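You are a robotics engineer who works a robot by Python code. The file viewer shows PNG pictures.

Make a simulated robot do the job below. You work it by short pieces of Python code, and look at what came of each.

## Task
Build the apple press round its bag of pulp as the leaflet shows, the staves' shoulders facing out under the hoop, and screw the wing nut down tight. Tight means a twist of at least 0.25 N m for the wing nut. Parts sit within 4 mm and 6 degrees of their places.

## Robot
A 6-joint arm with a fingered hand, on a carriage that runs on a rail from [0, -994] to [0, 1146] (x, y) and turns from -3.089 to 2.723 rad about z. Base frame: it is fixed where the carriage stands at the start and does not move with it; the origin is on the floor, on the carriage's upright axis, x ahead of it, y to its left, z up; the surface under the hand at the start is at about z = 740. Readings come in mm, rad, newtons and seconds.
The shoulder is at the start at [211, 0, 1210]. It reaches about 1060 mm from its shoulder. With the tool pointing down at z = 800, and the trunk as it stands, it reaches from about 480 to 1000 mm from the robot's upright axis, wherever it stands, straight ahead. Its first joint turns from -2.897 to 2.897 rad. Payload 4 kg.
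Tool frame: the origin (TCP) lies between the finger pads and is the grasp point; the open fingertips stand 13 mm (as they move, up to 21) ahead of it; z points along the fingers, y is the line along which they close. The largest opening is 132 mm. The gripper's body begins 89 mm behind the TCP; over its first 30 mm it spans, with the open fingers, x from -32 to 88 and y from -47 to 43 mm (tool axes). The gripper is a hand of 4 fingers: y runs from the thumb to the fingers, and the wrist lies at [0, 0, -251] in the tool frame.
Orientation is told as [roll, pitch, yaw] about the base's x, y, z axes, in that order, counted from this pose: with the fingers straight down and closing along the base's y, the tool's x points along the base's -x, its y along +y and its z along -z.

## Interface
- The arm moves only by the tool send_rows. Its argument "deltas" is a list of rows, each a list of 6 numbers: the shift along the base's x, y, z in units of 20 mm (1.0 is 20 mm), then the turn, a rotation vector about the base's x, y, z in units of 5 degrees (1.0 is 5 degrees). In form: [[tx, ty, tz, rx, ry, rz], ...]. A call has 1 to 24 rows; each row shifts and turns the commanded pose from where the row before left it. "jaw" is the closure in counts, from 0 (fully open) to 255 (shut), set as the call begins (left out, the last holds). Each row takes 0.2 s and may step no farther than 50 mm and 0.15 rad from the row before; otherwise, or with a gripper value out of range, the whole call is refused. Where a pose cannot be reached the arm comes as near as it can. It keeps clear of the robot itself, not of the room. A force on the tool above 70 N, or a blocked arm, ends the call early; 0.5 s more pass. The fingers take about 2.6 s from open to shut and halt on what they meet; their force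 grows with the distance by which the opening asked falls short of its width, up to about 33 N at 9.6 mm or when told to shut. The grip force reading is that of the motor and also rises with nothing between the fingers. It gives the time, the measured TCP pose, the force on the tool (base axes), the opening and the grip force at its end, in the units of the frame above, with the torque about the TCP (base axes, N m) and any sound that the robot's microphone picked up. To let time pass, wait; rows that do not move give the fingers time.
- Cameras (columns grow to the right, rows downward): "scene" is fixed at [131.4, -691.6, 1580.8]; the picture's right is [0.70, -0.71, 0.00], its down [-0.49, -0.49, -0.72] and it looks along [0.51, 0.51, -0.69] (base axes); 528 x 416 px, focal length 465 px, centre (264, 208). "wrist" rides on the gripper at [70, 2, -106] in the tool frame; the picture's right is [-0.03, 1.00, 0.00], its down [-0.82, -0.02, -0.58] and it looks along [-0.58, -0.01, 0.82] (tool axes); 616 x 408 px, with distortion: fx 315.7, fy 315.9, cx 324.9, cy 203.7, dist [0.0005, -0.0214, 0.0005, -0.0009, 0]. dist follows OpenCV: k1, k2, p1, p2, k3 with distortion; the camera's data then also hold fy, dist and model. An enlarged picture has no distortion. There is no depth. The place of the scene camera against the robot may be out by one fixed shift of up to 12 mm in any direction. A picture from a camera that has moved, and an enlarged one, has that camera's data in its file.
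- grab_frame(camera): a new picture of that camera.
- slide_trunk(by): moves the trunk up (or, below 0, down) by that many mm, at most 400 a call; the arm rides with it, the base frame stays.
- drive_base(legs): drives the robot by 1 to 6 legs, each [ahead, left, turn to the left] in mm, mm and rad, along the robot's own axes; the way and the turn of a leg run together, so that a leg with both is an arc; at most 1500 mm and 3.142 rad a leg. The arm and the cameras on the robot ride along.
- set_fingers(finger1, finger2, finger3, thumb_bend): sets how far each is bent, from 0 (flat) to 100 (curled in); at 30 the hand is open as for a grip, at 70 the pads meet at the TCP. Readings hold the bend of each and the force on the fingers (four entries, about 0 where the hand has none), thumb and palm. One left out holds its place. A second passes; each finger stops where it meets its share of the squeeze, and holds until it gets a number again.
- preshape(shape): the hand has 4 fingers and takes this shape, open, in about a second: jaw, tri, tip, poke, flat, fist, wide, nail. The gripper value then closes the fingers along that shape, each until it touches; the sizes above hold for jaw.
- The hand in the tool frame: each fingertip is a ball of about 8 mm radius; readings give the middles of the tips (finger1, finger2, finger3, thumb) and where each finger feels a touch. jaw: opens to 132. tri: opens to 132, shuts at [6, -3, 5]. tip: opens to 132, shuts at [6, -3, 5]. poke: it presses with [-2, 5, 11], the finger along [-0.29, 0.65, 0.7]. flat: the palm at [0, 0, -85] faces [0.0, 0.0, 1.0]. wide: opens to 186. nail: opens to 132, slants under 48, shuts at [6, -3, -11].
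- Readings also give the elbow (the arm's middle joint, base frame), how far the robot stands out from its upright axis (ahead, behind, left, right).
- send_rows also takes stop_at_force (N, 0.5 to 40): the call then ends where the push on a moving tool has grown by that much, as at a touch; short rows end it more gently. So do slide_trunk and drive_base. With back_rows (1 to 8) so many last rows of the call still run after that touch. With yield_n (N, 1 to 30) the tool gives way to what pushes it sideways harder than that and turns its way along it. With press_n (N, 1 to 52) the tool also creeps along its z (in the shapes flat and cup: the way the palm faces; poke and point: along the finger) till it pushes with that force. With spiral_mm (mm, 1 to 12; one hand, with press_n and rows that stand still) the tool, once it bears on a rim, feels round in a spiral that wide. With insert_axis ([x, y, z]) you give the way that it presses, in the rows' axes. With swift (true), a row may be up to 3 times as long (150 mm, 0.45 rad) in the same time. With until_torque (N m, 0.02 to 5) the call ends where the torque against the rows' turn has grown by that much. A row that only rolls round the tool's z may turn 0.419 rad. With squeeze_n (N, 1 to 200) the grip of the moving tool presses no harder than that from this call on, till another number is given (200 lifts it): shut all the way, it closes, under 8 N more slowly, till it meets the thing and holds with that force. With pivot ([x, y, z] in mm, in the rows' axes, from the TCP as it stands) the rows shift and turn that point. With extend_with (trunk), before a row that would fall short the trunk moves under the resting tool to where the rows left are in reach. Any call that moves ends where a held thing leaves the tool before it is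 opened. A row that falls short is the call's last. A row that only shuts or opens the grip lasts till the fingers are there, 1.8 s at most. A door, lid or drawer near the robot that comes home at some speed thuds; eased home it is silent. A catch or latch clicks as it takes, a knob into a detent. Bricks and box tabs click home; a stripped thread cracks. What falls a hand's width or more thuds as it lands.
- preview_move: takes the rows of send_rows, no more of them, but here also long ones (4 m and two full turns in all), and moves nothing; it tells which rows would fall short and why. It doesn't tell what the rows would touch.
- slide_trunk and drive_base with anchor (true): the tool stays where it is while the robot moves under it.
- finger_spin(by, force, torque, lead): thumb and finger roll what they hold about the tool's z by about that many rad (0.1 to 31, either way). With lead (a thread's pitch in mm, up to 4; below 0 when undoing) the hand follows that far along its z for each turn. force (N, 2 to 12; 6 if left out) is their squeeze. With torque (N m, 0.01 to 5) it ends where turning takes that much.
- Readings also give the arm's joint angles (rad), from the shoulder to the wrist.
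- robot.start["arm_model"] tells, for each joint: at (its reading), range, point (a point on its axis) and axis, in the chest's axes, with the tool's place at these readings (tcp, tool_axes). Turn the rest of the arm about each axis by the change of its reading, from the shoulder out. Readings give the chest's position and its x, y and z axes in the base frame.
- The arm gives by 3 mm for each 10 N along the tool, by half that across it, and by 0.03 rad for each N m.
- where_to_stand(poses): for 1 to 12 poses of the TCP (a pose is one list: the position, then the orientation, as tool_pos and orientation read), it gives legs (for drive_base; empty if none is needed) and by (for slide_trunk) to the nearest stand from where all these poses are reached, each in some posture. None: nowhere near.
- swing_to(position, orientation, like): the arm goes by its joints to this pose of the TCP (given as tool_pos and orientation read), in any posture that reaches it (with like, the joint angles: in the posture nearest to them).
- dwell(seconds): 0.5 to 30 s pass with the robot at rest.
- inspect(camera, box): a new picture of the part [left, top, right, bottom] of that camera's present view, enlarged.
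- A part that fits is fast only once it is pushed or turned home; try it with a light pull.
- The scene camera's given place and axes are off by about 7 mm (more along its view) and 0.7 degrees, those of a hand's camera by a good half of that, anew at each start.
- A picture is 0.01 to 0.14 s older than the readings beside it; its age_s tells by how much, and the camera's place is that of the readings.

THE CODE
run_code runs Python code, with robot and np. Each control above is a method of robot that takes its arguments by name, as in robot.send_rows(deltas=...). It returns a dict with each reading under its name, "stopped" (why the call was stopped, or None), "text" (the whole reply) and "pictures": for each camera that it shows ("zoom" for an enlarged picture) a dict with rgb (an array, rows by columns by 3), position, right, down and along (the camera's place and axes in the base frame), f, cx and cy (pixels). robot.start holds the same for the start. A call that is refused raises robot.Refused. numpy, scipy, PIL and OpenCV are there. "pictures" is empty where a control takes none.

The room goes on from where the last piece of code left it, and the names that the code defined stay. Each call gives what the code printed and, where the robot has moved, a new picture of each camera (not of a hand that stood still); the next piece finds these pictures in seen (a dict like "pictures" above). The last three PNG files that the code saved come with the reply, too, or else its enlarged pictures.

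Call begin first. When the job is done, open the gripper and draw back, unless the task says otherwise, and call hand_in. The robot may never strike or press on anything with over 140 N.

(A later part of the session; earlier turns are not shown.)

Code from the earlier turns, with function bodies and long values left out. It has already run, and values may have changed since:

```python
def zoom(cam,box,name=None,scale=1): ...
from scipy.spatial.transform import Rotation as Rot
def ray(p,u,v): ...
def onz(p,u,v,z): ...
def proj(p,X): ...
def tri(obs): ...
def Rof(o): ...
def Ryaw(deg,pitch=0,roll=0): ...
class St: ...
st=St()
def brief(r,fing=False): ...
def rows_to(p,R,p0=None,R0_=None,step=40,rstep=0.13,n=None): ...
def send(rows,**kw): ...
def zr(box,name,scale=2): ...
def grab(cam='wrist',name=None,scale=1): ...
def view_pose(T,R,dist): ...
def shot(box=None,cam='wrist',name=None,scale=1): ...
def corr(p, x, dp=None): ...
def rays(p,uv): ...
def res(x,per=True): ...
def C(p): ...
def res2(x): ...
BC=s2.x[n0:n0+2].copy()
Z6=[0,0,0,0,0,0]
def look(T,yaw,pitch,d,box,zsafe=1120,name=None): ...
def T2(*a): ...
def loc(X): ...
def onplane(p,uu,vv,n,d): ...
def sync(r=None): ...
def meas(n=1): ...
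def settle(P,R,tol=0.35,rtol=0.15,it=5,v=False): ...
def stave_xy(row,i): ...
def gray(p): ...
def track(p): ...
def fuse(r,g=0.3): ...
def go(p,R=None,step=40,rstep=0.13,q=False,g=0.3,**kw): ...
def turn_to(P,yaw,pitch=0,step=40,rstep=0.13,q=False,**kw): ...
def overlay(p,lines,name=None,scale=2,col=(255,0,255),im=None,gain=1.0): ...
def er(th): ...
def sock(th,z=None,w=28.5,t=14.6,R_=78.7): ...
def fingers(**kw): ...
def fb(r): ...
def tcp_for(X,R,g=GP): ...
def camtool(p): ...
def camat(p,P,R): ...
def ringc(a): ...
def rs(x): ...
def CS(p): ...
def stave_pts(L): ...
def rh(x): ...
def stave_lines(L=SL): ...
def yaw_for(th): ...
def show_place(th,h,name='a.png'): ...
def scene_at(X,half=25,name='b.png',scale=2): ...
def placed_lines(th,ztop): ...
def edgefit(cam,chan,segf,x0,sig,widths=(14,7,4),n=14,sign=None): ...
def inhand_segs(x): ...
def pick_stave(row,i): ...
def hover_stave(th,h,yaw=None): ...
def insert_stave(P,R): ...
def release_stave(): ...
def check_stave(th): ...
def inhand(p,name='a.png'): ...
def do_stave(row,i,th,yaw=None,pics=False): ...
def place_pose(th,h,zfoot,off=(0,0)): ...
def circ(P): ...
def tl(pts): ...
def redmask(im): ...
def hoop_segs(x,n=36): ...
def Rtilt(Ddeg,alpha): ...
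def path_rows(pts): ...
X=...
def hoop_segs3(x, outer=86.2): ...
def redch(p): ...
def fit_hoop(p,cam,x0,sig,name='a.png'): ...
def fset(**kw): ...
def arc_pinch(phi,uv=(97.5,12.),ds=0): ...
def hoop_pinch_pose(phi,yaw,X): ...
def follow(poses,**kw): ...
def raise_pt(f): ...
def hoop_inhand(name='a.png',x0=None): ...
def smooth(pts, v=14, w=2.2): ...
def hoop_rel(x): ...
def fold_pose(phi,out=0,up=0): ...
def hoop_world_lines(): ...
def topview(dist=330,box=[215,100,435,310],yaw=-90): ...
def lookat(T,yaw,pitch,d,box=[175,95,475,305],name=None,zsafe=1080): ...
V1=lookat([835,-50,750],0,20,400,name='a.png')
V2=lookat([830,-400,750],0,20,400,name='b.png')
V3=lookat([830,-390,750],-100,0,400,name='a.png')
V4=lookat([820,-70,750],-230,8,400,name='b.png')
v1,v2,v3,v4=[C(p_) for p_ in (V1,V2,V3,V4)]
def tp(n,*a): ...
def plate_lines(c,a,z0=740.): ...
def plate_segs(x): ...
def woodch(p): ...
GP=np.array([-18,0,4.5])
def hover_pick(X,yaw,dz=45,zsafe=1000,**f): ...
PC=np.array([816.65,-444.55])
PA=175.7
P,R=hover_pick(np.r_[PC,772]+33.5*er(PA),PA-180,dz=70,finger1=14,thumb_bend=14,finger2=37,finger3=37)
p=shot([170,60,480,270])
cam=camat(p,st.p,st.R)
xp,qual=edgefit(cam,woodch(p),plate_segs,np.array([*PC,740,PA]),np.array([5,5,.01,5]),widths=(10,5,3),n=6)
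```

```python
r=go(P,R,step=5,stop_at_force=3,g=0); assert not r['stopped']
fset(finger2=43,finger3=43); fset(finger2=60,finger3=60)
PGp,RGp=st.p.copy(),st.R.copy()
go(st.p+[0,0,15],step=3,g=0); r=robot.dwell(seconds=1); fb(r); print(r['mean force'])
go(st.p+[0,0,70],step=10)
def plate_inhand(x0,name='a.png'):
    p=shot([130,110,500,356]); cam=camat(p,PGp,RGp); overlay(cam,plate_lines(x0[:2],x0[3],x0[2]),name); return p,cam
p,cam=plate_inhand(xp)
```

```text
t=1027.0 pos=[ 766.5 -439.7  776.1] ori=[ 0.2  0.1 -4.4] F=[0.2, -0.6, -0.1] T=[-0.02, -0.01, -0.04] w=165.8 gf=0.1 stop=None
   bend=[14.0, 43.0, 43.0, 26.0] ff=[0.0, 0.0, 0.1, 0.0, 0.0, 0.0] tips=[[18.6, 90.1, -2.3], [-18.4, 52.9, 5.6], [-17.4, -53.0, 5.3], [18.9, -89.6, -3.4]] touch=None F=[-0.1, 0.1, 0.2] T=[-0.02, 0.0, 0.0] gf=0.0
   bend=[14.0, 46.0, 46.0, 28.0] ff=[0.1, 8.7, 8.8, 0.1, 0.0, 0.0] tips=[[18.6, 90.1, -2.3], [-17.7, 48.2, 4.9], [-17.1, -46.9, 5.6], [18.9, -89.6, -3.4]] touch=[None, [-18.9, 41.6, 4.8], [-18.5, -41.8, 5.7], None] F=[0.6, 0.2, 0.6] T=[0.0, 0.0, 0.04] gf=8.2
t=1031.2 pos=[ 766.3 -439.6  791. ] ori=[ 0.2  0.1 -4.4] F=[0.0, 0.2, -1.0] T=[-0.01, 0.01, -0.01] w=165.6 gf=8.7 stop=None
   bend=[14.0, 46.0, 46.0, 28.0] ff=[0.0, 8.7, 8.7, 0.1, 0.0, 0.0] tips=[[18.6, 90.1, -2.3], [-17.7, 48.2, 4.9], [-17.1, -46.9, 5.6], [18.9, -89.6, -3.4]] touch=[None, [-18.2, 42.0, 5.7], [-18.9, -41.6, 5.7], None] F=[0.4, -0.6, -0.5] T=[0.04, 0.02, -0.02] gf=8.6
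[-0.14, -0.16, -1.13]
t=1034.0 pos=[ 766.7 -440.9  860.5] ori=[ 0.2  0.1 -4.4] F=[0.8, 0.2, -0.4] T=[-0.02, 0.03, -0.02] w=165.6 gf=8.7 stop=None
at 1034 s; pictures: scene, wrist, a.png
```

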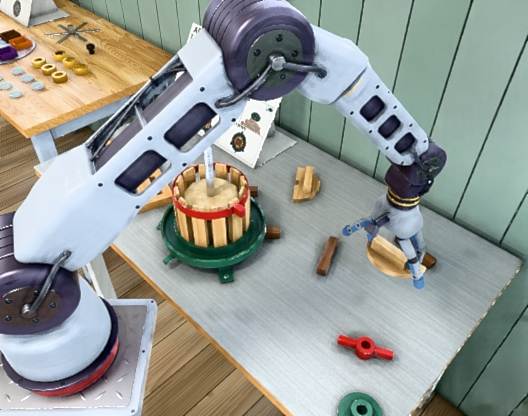

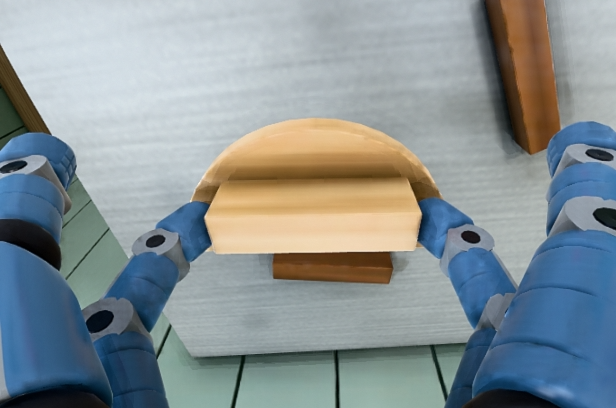

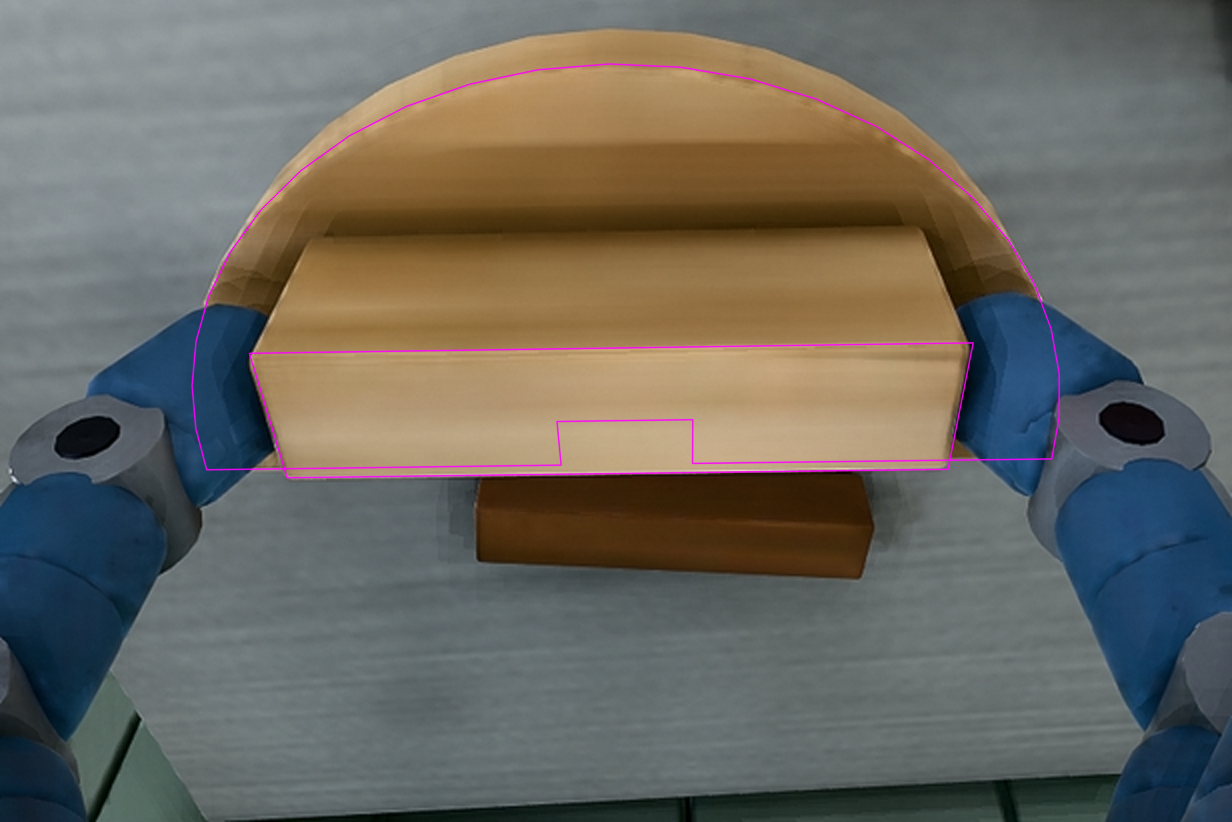

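```python
def carry_pose(c0,a0,c1,a1):
    Rz=Rot.from_euler('z',a1-a0,degrees=True).as_matrix()
    return np.array(c1,float)+Rz@(PGp-np.array(c0,float)), Rz@RGp
c0=np.r_[xp[:2],740.]; a0=xp[3]
def ppose(z,off,a1): return carry_pose(c0,a0,np.r_[BC,z]+off*er(a1),a1)
A1=180
P,R=ppose(1045,2.0,A1)
go([st.p[0],st.p[1],P[2]],step=25,q=True)
turn_to(P,0,0,step=22,q=True); go(P+[0,0,-10],R,q=True); go(ppose(1022,2.0,A1)[0],R,step=6)
r=go(ppose(918,2.0,A1)[0],R,step=5,stop_at_force=2.5,g=0); fb(r)
p=shot(name='a.png',scale=2); scene_at([600,-64,930],50,'b.png');
```

```text
t=1042.9 pos=[ 563.2  -65.1 1058.8] ori=[ 0.1 -0.2  0.1] F=[-0.3, 0.3, -2.1] T=[-0.01, 0.0, 0.0] w=165.6 gf=8.9 stop=None
t=1047.5 pos=[564.2 -64.4 952.6] ori=[ 0.  -0.2  0.1] F=[-0.3, -1.1, -1.0] T=[-0.03, -0.01, -0.02] w=165.6 gf=8.2 stop=None
   bend=[14.0, 46.0, 46.0, 28.0] ff=[0.1, 8.6, 8.8, 0.1, 0.0, 0.0] tips=[[18.6, 90.1, -2.3], [-17.7, 48.2, 4.9], [-17.1, -46.9, 5.6], [17.4, -89.9, -4.0]] touch=[None, [-18.8, 41.8, 5.6], [-17.3, -42.6, 6.1], None] F=[-0.3, -1.1, -1.0] T=[-0.03, -0.01, -0.02] gf=8.2
at 1048 s; pictures: scene, wrist, a.png, b.png
```

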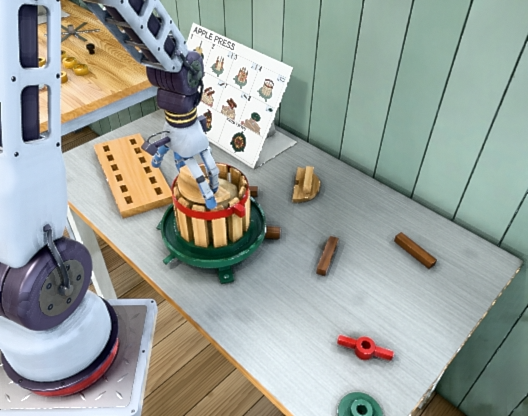

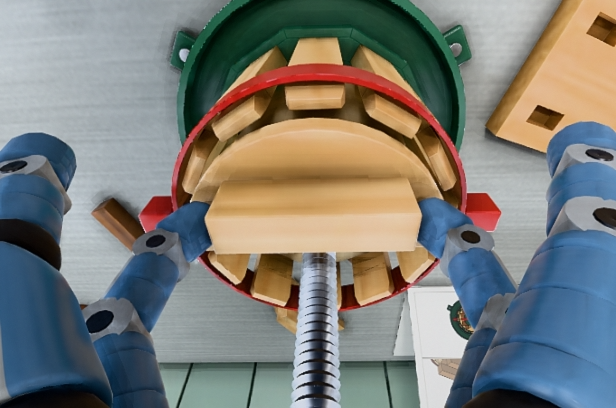

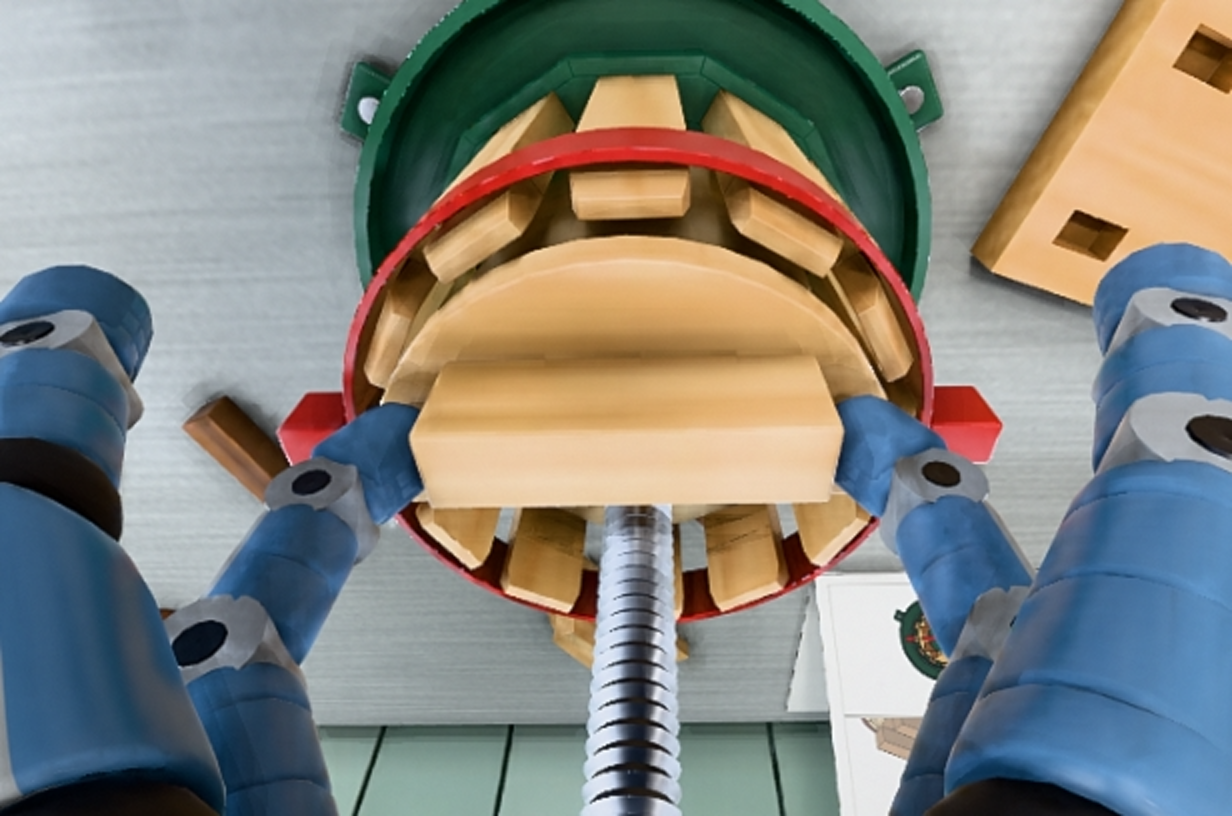

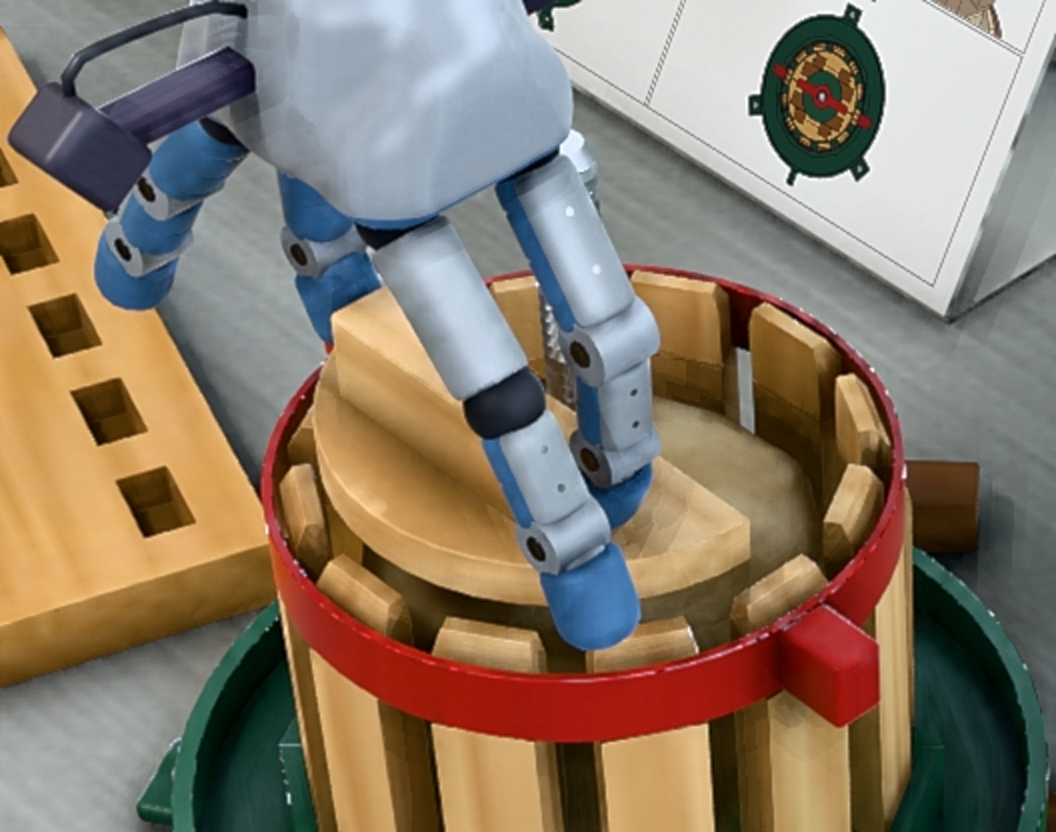

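```python
import inspect as _i
print(st.p, st.yaw, A1, c0, a0, PGp)
r=robot.dwell(seconds=0.5)
print(r['text'])
```

```text
[563.7 -64.2 954.5] 0 180 [ 816.7 -444.1  740. ] 175.69206093950865 [ 765.3 -440.7  776.5]
time: 1048.5
tool_pos: [564.4, -64.3, 952.9]
orientation: [0.0, -0.003, 0.001]
ft_force: [-0.4, 0.2, -0.3]
mean force: [0.06, -0.06, -0.75]
wrist_torque: [0.02, 0.02, -0.02]
grip_width: 165.6
grip_force: 9.0
shape: fingers
bend: [14.0, 46.0, 46.0, 28.0]
finger forces: [0.0, 8.7, 8.7, 0.1, 0.0, 0.0]
fingertips: [[18.6, 90.1, -2.3], [-17.7, 48.2, 4.9], [-17.1, -46.9, 5.6], [17.4, -89.9, -4.0]]
touch: [-, [-18.6, 41.5, 4.0], [-18.2, -41.8, 5.5], -]
joint angles: [0.457, 0.253, 0.0, 2.285, 0.0, 0.604, -1.227]
elbow: [328.4, -147.6, 1492.5]
trunk travel left (down, up): [-406.0, 222.0]
robot x, y, heading: [-1.4, -396.8, 0.807]
stands out: [1369.0, 684.0, 1327.0, 666.0]
chest position: [194.4, -197.8, 1090.5]
chest axes: [[0.6938, 0.7202, 0.0], [-0.7202, 0.6938, 0.0], [0.0, 0.0, 1.0]]
at 1049 s; pictures: scene, wrist
```

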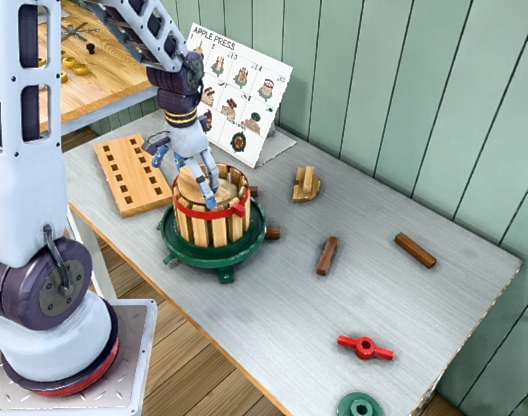

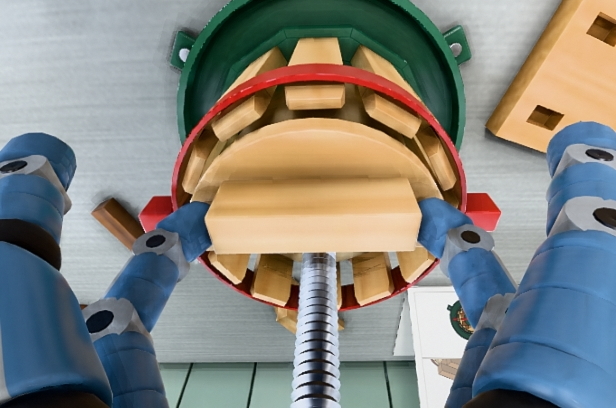

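```python
for z,off in [(912,1.5),(905,1.5),(897,1.3),(890,1.0)]:
    P,R=ppose(z,off,A1)
    r=go(P,R,step=3,stop_at_force=2.5,g=0)
    if r['stopped']: break
r=robot.dwell(seconds=0.5); fb(r)
p=shot([130,60,500,306],name='a.png',scale=2)
```

```text
t=1049.6 pos=[563.3 -64.4 948. ] ori=[ 0.1 -0.2  0.1] F=[0.5, -0.1, -1.4] T=[0.0, 0.01, 0.02] w=165.6 gf=8.9 stop=None
t=1050.6 pos=[564.  -65.3 940.6] ori=[ 0.  -0.2  0.1] F=[-0.4, 0.2, -1.8] T=[0.05, 0.0, -0.01] w=165.6 gf=7.9 stop=None
t=1051.6 pos=[564.6 -63.7 933.5] ori=[ 0.  -0.2  0.1] F=[0.1, 0.3, -1.4] T=[-0.02, 0.03, 0.0] w=165.6 gf=8.8 stop=None
t=1052.6 pos=[564.7 -64.2 926. ] ori=[ 0.  -0.2  0.1] F=[0.2, 0.3, -1.3] T=[0.0, 0.02, 0.01] w=165.6 gf=8.8 stop=None
   bend=[14.0, 46.0, 46.0, 28.0] ff=[0.0, 8.6, 8.6, 0.0, 0.0, 0.0] tips=[[18.6, 90.1, -2.3], [-17.7, 48.2, 4.9], [-17.1, -46.9, 5.6], [17.4, -89.9, -4.0]] touch=[None, [-18.4, 43.0, 4.5], [-18.7, -41.8, 5.7], None] F=[0.2, -0.1, -0.3] T=[0.0, 0.01, 0.04] gf=8.7
at 1054 s; pictures: scene, wrist, a.png
```

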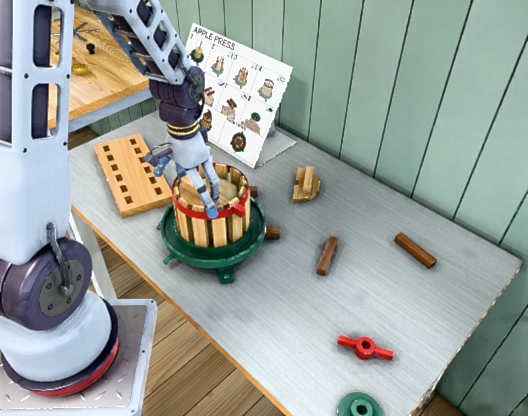

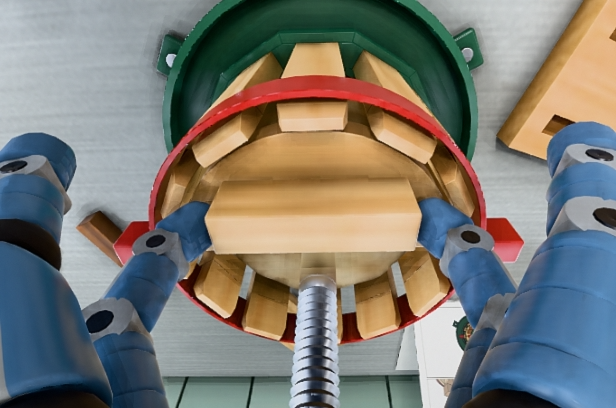

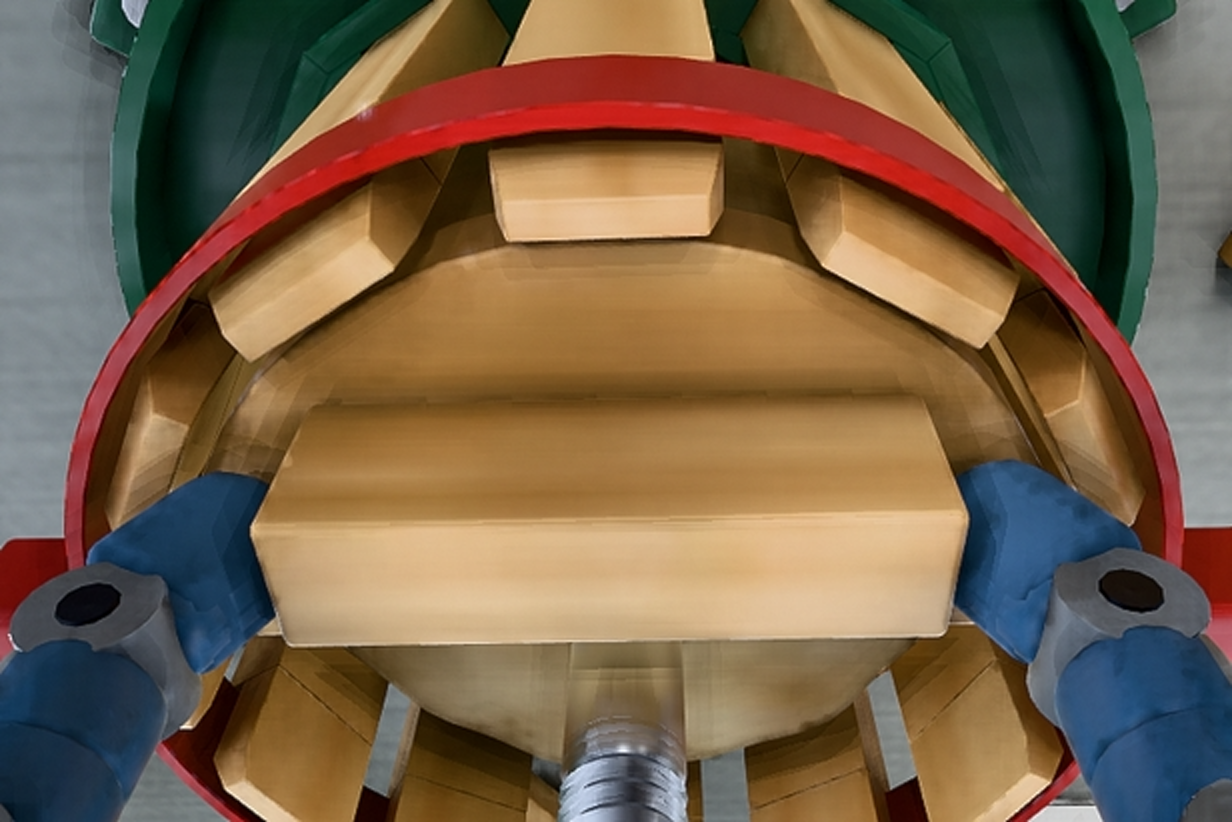

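```python
for z,off in [(886,0.8),(884,0.7),(882.5,0.7),(881.5,0.7),(880.5,0.7)]:
    P,R=ppose(z,off,A1)
    r=go(P,R,step=1.5,stop_at_force=2.5,g=0,q=True)
    s=r['stopped']
    r=robot.dwell(seconds=0.7); print(z,r['tool_pos'],r['mean force'],r['wrist_torque'],s)
    if s or r['mean force'][2]>0.6: break
fb(r)
```

```text
886 [564.5, -63.3, 922.6] [0.25, -0.08, -1.27] [0.01, 0.03, 0.04] None
884 [566.6, -64.6, 920.0] [0.29, -0.14, -0.92] [-0.02, 0.04, -0.01] None
882.5 [565.5, -64.7, 919.3] [-0.41, 0.16, -1.12] [-0.02, 0.05, 0.02] None
881.5 [565.8, -64.7, 918.2] [-0.42, 0.32, -0.81] [-0.01, 0.01, 0.02] None
880.5 [566.5, -63.9, 916.9] [-0.24, -0.04, -0.56] [0.0, -0.01, 0.02] None
   bend=[14.0, 46.0, 46.0, 28.0] ff=[0.0, 8.7, 8.7, 0.0, 0.1, 0.0] tips=[[18.6, 90.1, -2.3], [-17.7, 48.2, 4.9], [-17.1, -46.9, 5.6], [17.4, -89.9, -4.0]] touch=[None, [-17.5, 42.6, 4.6], [-18.3, -41.4, 5.1], None] F=[-0.2, -0.2, -1.4] T=[0.0, -0.01, 0.02] gf=8.5
at 1060 s; pictures: scene, wrist
```

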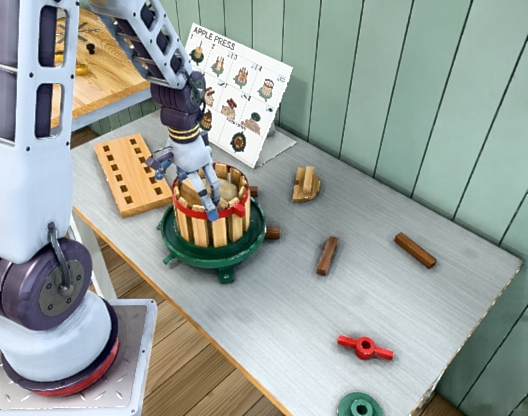

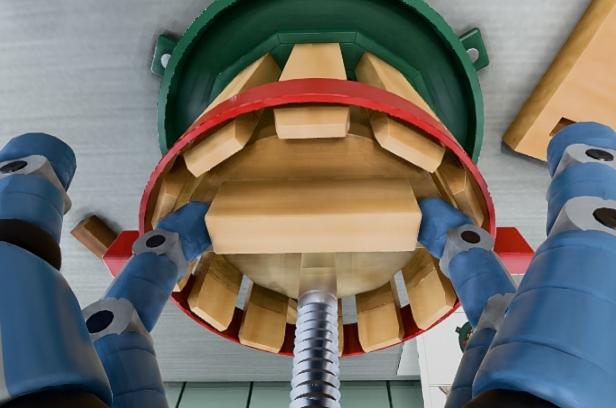

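```python
for z in [879,877.5,876,874.5,873,871.5]:
    P,R=ppose(z,0.7,A1)
    r=go(P,R,step=1.5,stop_at_force=2.5,g=0,q=True)
    s=r['stopped']
    r=robot.dwell(seconds=0.7); print(z,r['tool_pos'],r['mean force'],r['wrist_torque'],s)
    if s or r['mean force'][2]>0.5: break
fb(r)
p=shot([130,60,500,306],name='a.png',scale=2)
```

```text
t=1061.4 pos=[566.3 -64.2 916.7] ori=[ 0.  -0.2  0.1] F=[-0.5, -1.1, 0.7] T=[-0.01, -0.01, 0.0] w=165.6 gf=8.6 stop=stopped in row 1: the force on the tool changed by as much as was asked; the commanded pose now lies on the row's line, as far along as the tool got
879 [566.3, -64.2, 916.7] [-0.25, -0.52, 0.64] [0.0, -0.03, -0.01] stopped in row 1: the force on the tool changed by as much as was asked; the commanded pose now lies on the row's line, as far along as the tool got
   bend=[14.0, 46.0, 46.0, 28.0] ff=[0.1, 8.7, 9.1, 0.1, 0.0, 0.1] tips=[[18.6, 90.1, -2.3], [-17.7, 48.2, 4.9], [-17.1, -46.9, 5.6], [17.4, -89.9, -4.0]] touch=[None, [-18.3, 42.5, 4.6], [-18.2, -42.5, 5.8], None] F=[-0.2, -1.2, 1.7] T=[0.0, -0.03, -0.01] gf=9.1
at 1063 s; pictures: scene, wrist, a.png
```

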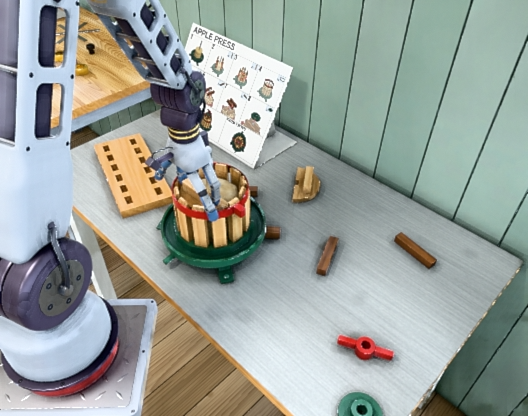

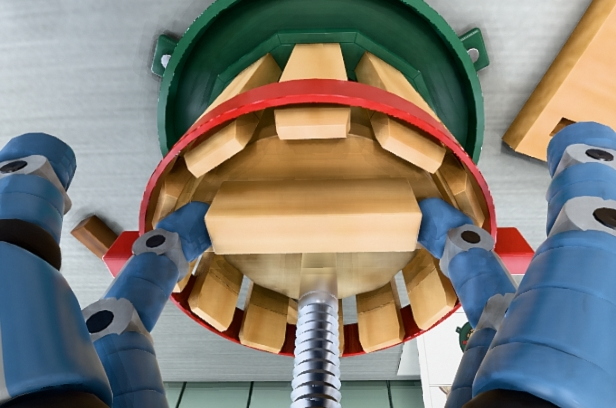

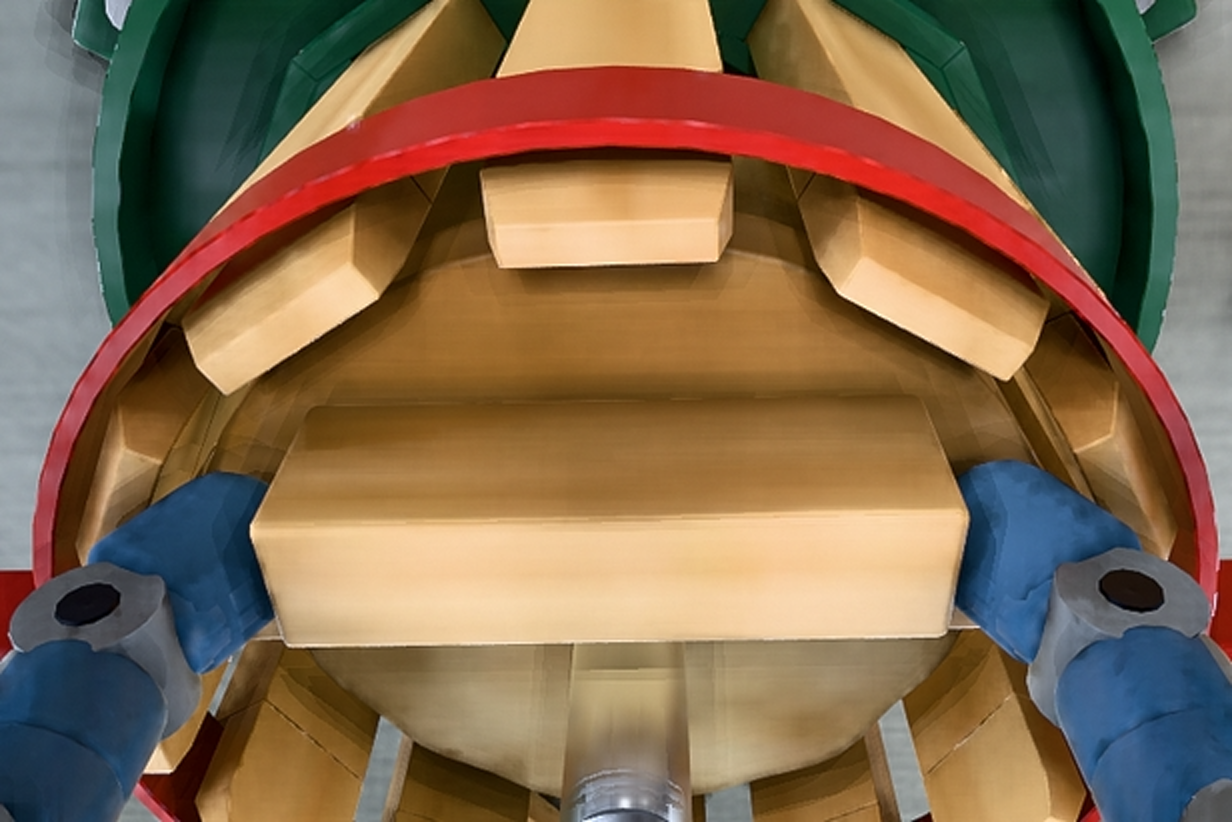

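```python
r=fset(finger2=42.5,finger3=42.5)
P=st.p.copy()
r=go(P+[0,0,25],step=5,stop_at_force=3,g=0)
r=go(P+[0,0,70],step=10,stop_at_force=3,g=0)
p=shot([130,60,500,306],name='a.png',scale=2)
```

```text
bend=[14.0, 42.0, 42.0, 26.0] ff=[0.0, 0.0, 0.0, 0.0, 0.1, 0.0] tips=[[18.6, 90.1, -2.3], [-18.3, 53.5, 4.9], [-17.8, -53.8, 6.5], [18.5, -89.8, -2.7]] touch=None F=[0.5, 0.7, 0.1] T=[-0.02, 0.01, 0.02] gf=0.1
t=1065.9 pos=[565.6 -64.9 941.8] ori=[-0.3  0.2  0.1] F=[-0.5, 0.2, -0.6] T=[0.03, 0.02, -0.01] w=165.6 gf=0.0 stop=None
t=1068.1 pos=[565.1 -63.1 986. ] ori=[-0.3  0.2  0.1] F=[-0.1, 0.1, -0.5] T=[-0.03, 0.02, -0.02] w=165.6 gf=0.0 stop=None
at 1069 s; pictures: scene, wrist, a.png
```

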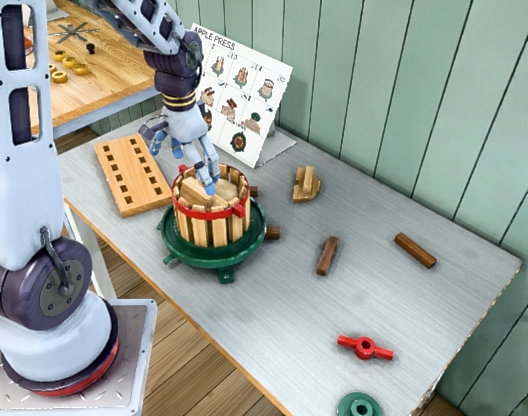

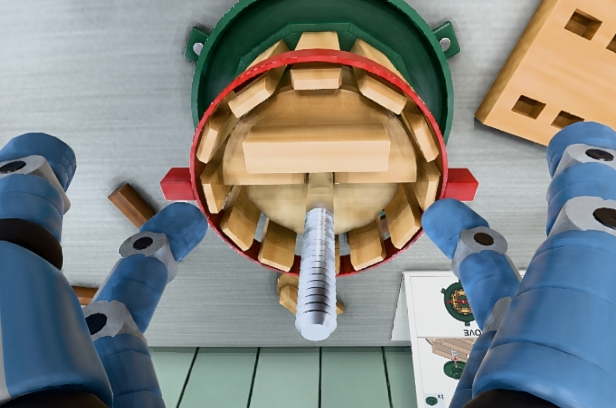

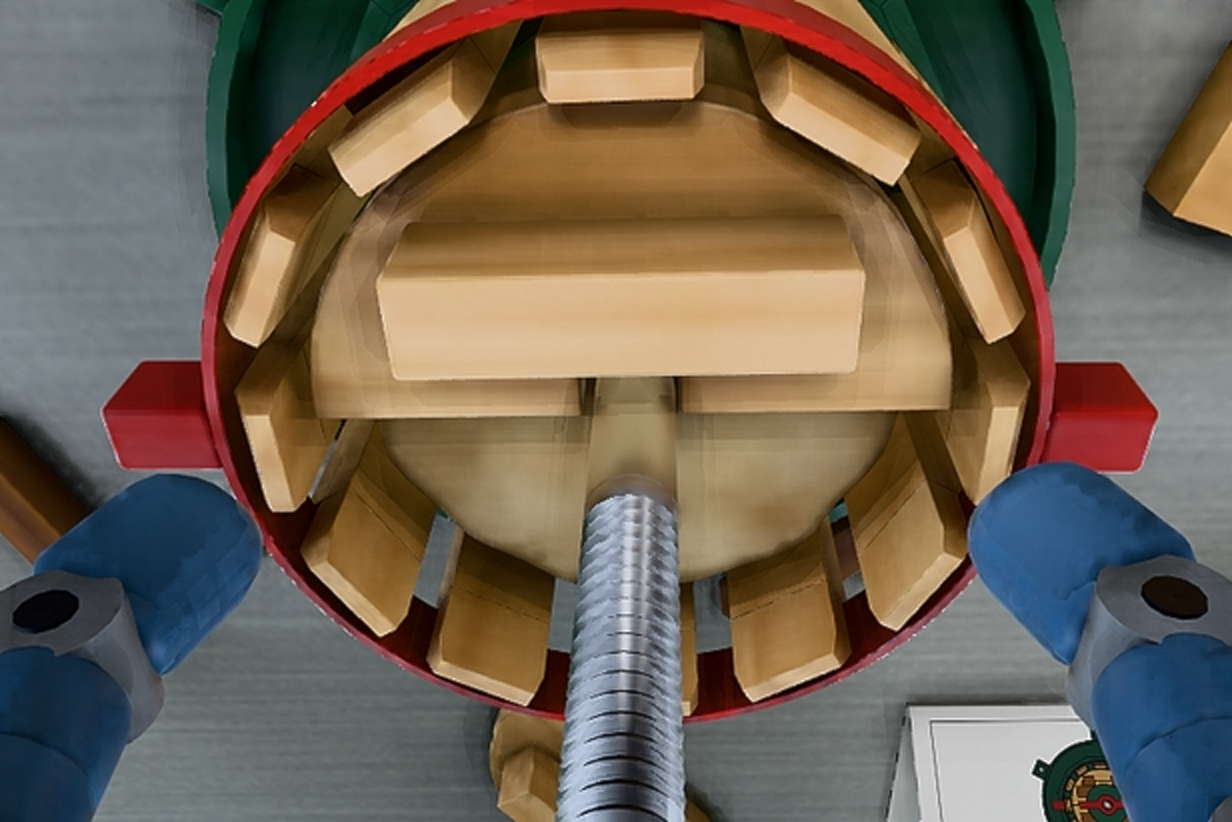

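```python
overlay(C(p),plate_lines(np.array(BC)+0.7*er(180),180,880),'a.png')
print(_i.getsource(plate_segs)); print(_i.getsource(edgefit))
c0=np.array([902.6,-76.3,740.]); a0=-54.67
X=c0+33.5*er(a0); X[2]=772
go([st.p[0],st.p[1],1100],q=True)
r=turn_to([700,-250,1100],-120,0)
rr=robot.preview_move(deltas=path_rows([(tcp_for(X,Ryaw(-234.7))+[0,0,250],Ryaw(-234.7)),(tcp_for(X,Ryaw(-234.7)),Ryaw(-234.7))]))
print(rr['text'])
```

```text
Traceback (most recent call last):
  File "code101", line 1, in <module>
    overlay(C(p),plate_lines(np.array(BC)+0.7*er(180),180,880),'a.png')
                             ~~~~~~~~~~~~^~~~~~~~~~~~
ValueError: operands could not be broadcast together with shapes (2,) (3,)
at 1069 s; pictures: none, as the robot has not moved
```

```python
BC3=np.r_[BC,0.]
overlay(C(p),plate_lines(BC3+0.7*er(180),180,880),'a.png')
c0=np.array([902.6,-76.3,740.]); a0=-54.67
X=c0+33.5*er(a0); X[2]=772
go([st.p[0],st.p[1],1100],q=True)
r=turn_to([700,-250,1100],-120,0)
rr=robot.preview_move(deltas=path_rows([(tcp_for(X,Ryaw(-234.7))+[0,0,250],Ryaw(-234.7)),(tcp_for(X,Ryaw(-234.7)),Ryaw(-234.7))]))
print(rr['text'])
```

```text
t=1073.6 pos=[ 699.4 -251.4 1099.6] ori=[  -0.1    0.7 -120. ] F=[-0.1, 0.1, 0.4] T=[-0.03, 0.0, 0.04] w=165.6 gf=0.1 stop=None
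every row is in reach
fingertips at the last pose, as now bent (base frame): [[868.0, -185.0, 779.0], [877.0, -135.0, 771.0], [965.0, -72.0, 770.0], [1015.0, -81.0, 779.0]]
at 1074 s; pictures: scene, wrist, a.png
```

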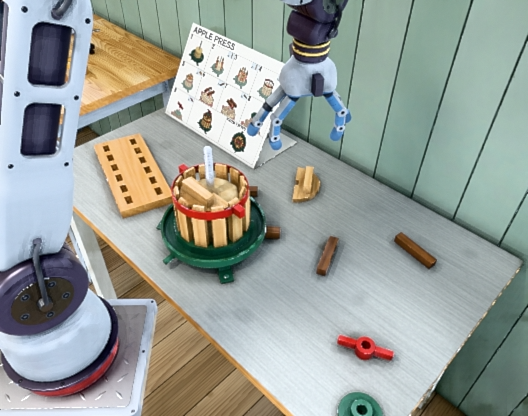

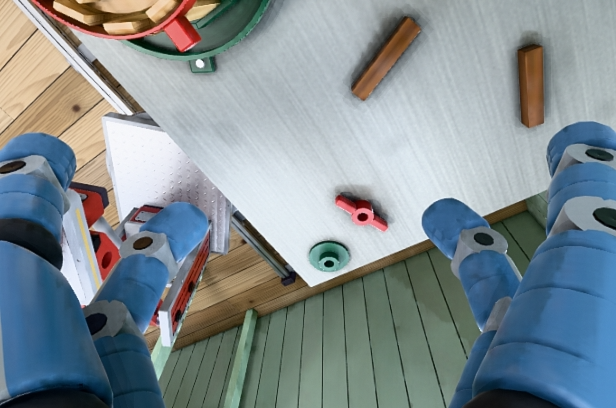

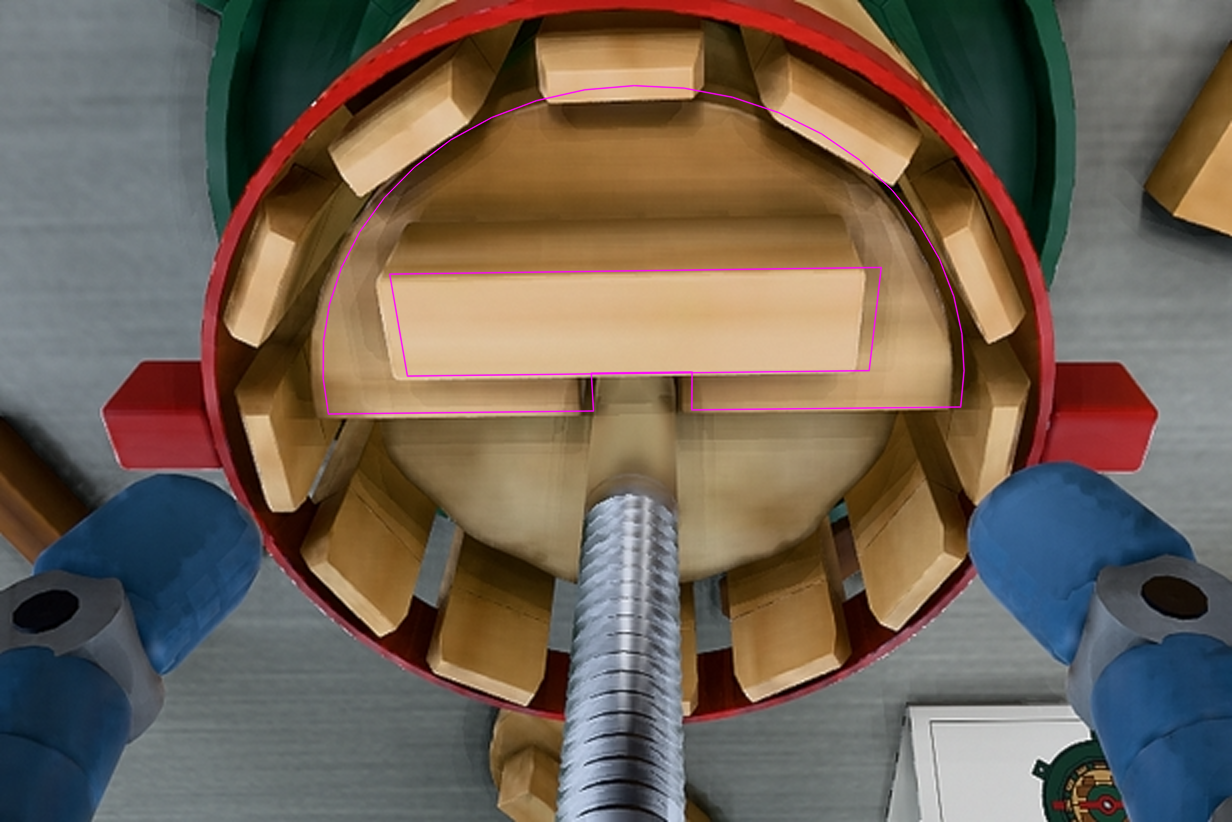

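```python
P,R=hover_pick(X,-234.7,dz=45,zsafe=1080,finger1=14,thumb_bend=14,finger2=37,finger3=37)
p=shot([130,60,500,306]); cam=camat(p,P+[0,0,45],R)
overlay(cam,plate_lines(c0,a0,740),'a.png')
print(p['tp'],P+[0,0,45])
```

```text
t=1082.5 pos=[ 931.2 -116.3  819.1] ori=[ -0.1   0.1 125.1] F=[0.2, 0.1, -0.1] T=[-0.01, -0.02, 0.01] w=164.8 gf=0.0 stop=None
[ 932.8 -117.5  819.8] [ 932.4 -118.3  821.5]
at 1083 s; pictures: scene, wrist, a.png
```

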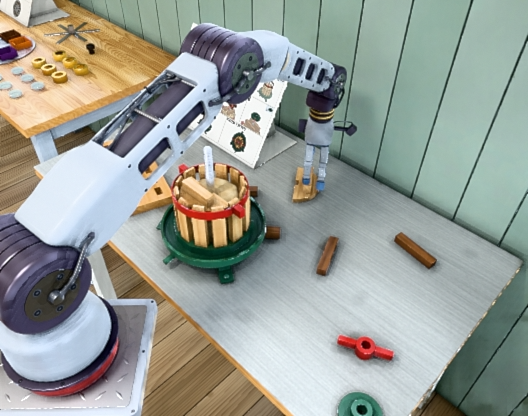

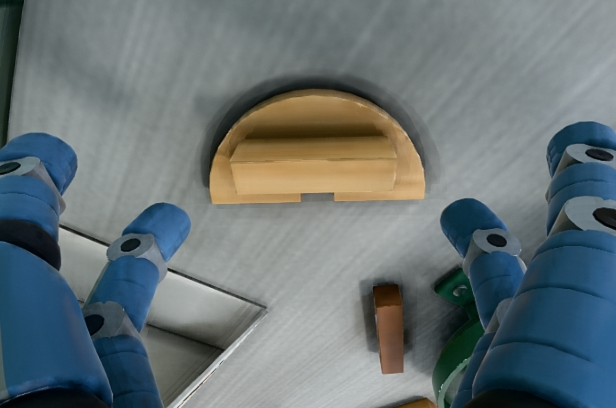

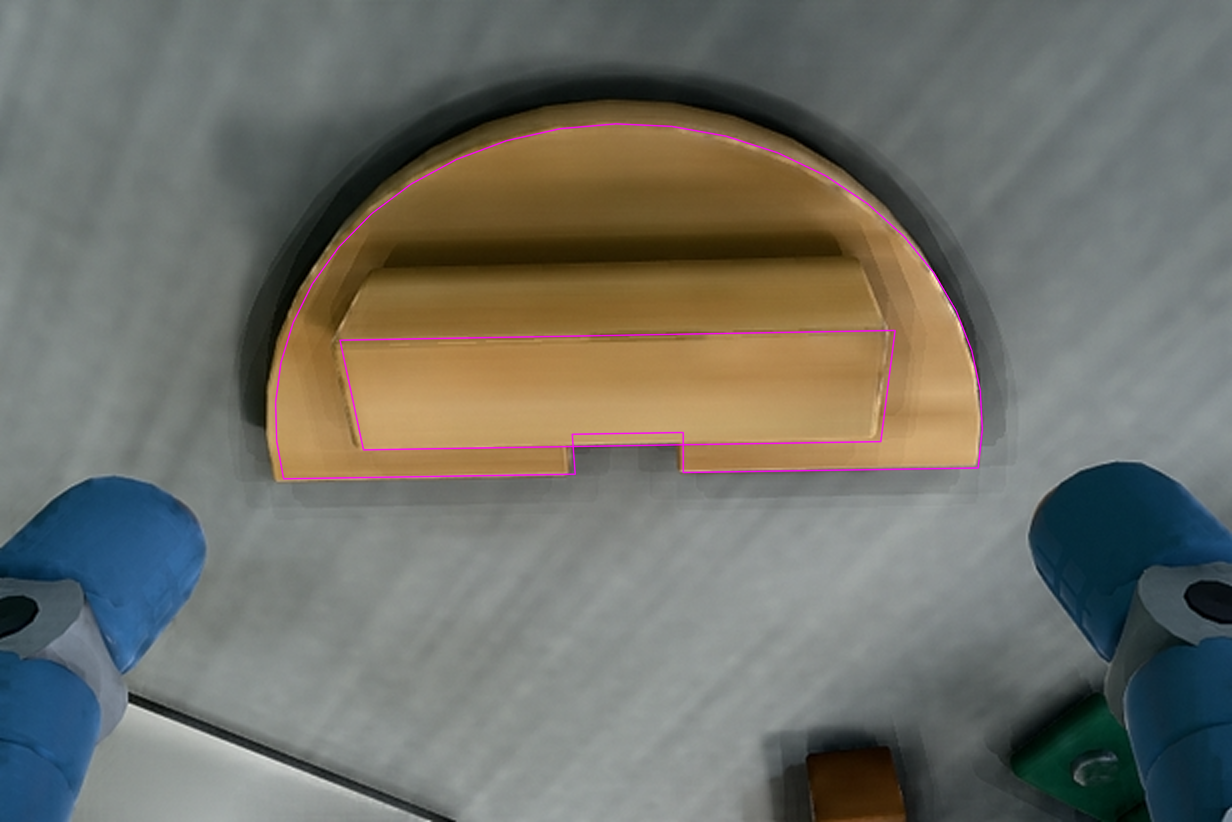

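```python
r=go(P+[0,0,0.8],R,step=8,stop_at_force=3)
fingers(finger2=43,finger3=43)
r=fset(finger2=60,finger3=60)
PGp,RGp=st.p.copy(),st.R.copy()
print(PGp,P)
r=go(st.p+[0,0,12],step=4,g=0); r=robot.dwell(seconds=0.6); fb(r); print(r['mean force'])
p,cam=plate_inhand([c0[0],c0[1],740,a0])
```

```text
t=1085.1 pos=[ 931.6 -118.   777.1] ori=[ -0.1   0.1 125.1] F=[1.2, 0.4, 0.5] T=[-0.02, 0.01, 0.02] w=164.8 gf=0.0 stop=None
   bend=[14.0, 46.0, 46.0, 31.0] ff=[0.1, 8.7, 8.6, 0.0, 0.0, 0.0] tips=[[18.6, 90.1, -2.3], [-17.8, 47.4, 5.8], [-17.3, -47.2, 6.4], [18.3, -89.5, -3.7]] touch=[None, [-18.1, 41.5, 5.9], [-17.5, -42.5, 6.0], None] F=[0.0, -0.1, 0.3] T=[-0.01, -0.03, 0.0] gf=8.0
[ 932.1 -118.2  777.2] [ 932.4 -118.3  776.5]
t=1088.3 pos=[ 933.1 -118.   790. ] ori=[ -0.1   0.1 125.6] F=[1.4, 0.3, -0.6] T=[-0.04, 0.01, -0.02] w=164.8 gf=8.2 stop=None
   bend=[14.0, 46.0, 46.0, 31.0] ff=[0.0, 8.6, 8.6, 0.0, 0.0, 0.1] tips=[[18.6, 90.1, -2.3], [-17.8, 47.4, 5.8], [-17.3, -47.2, 6.4], [18.3, -89.5, -3.7]] touch=[None, [-18.2, 42.1, 6.0], [-18.4, -42.0, 6.2], None] F=[0.0, 0.1, -0.8] T=[-0.05, 0.0, 0.0] gf=8.6
[0.03, 0.07, -0.88]
at 1089 s; pictures: scene, wrist, a.png
```

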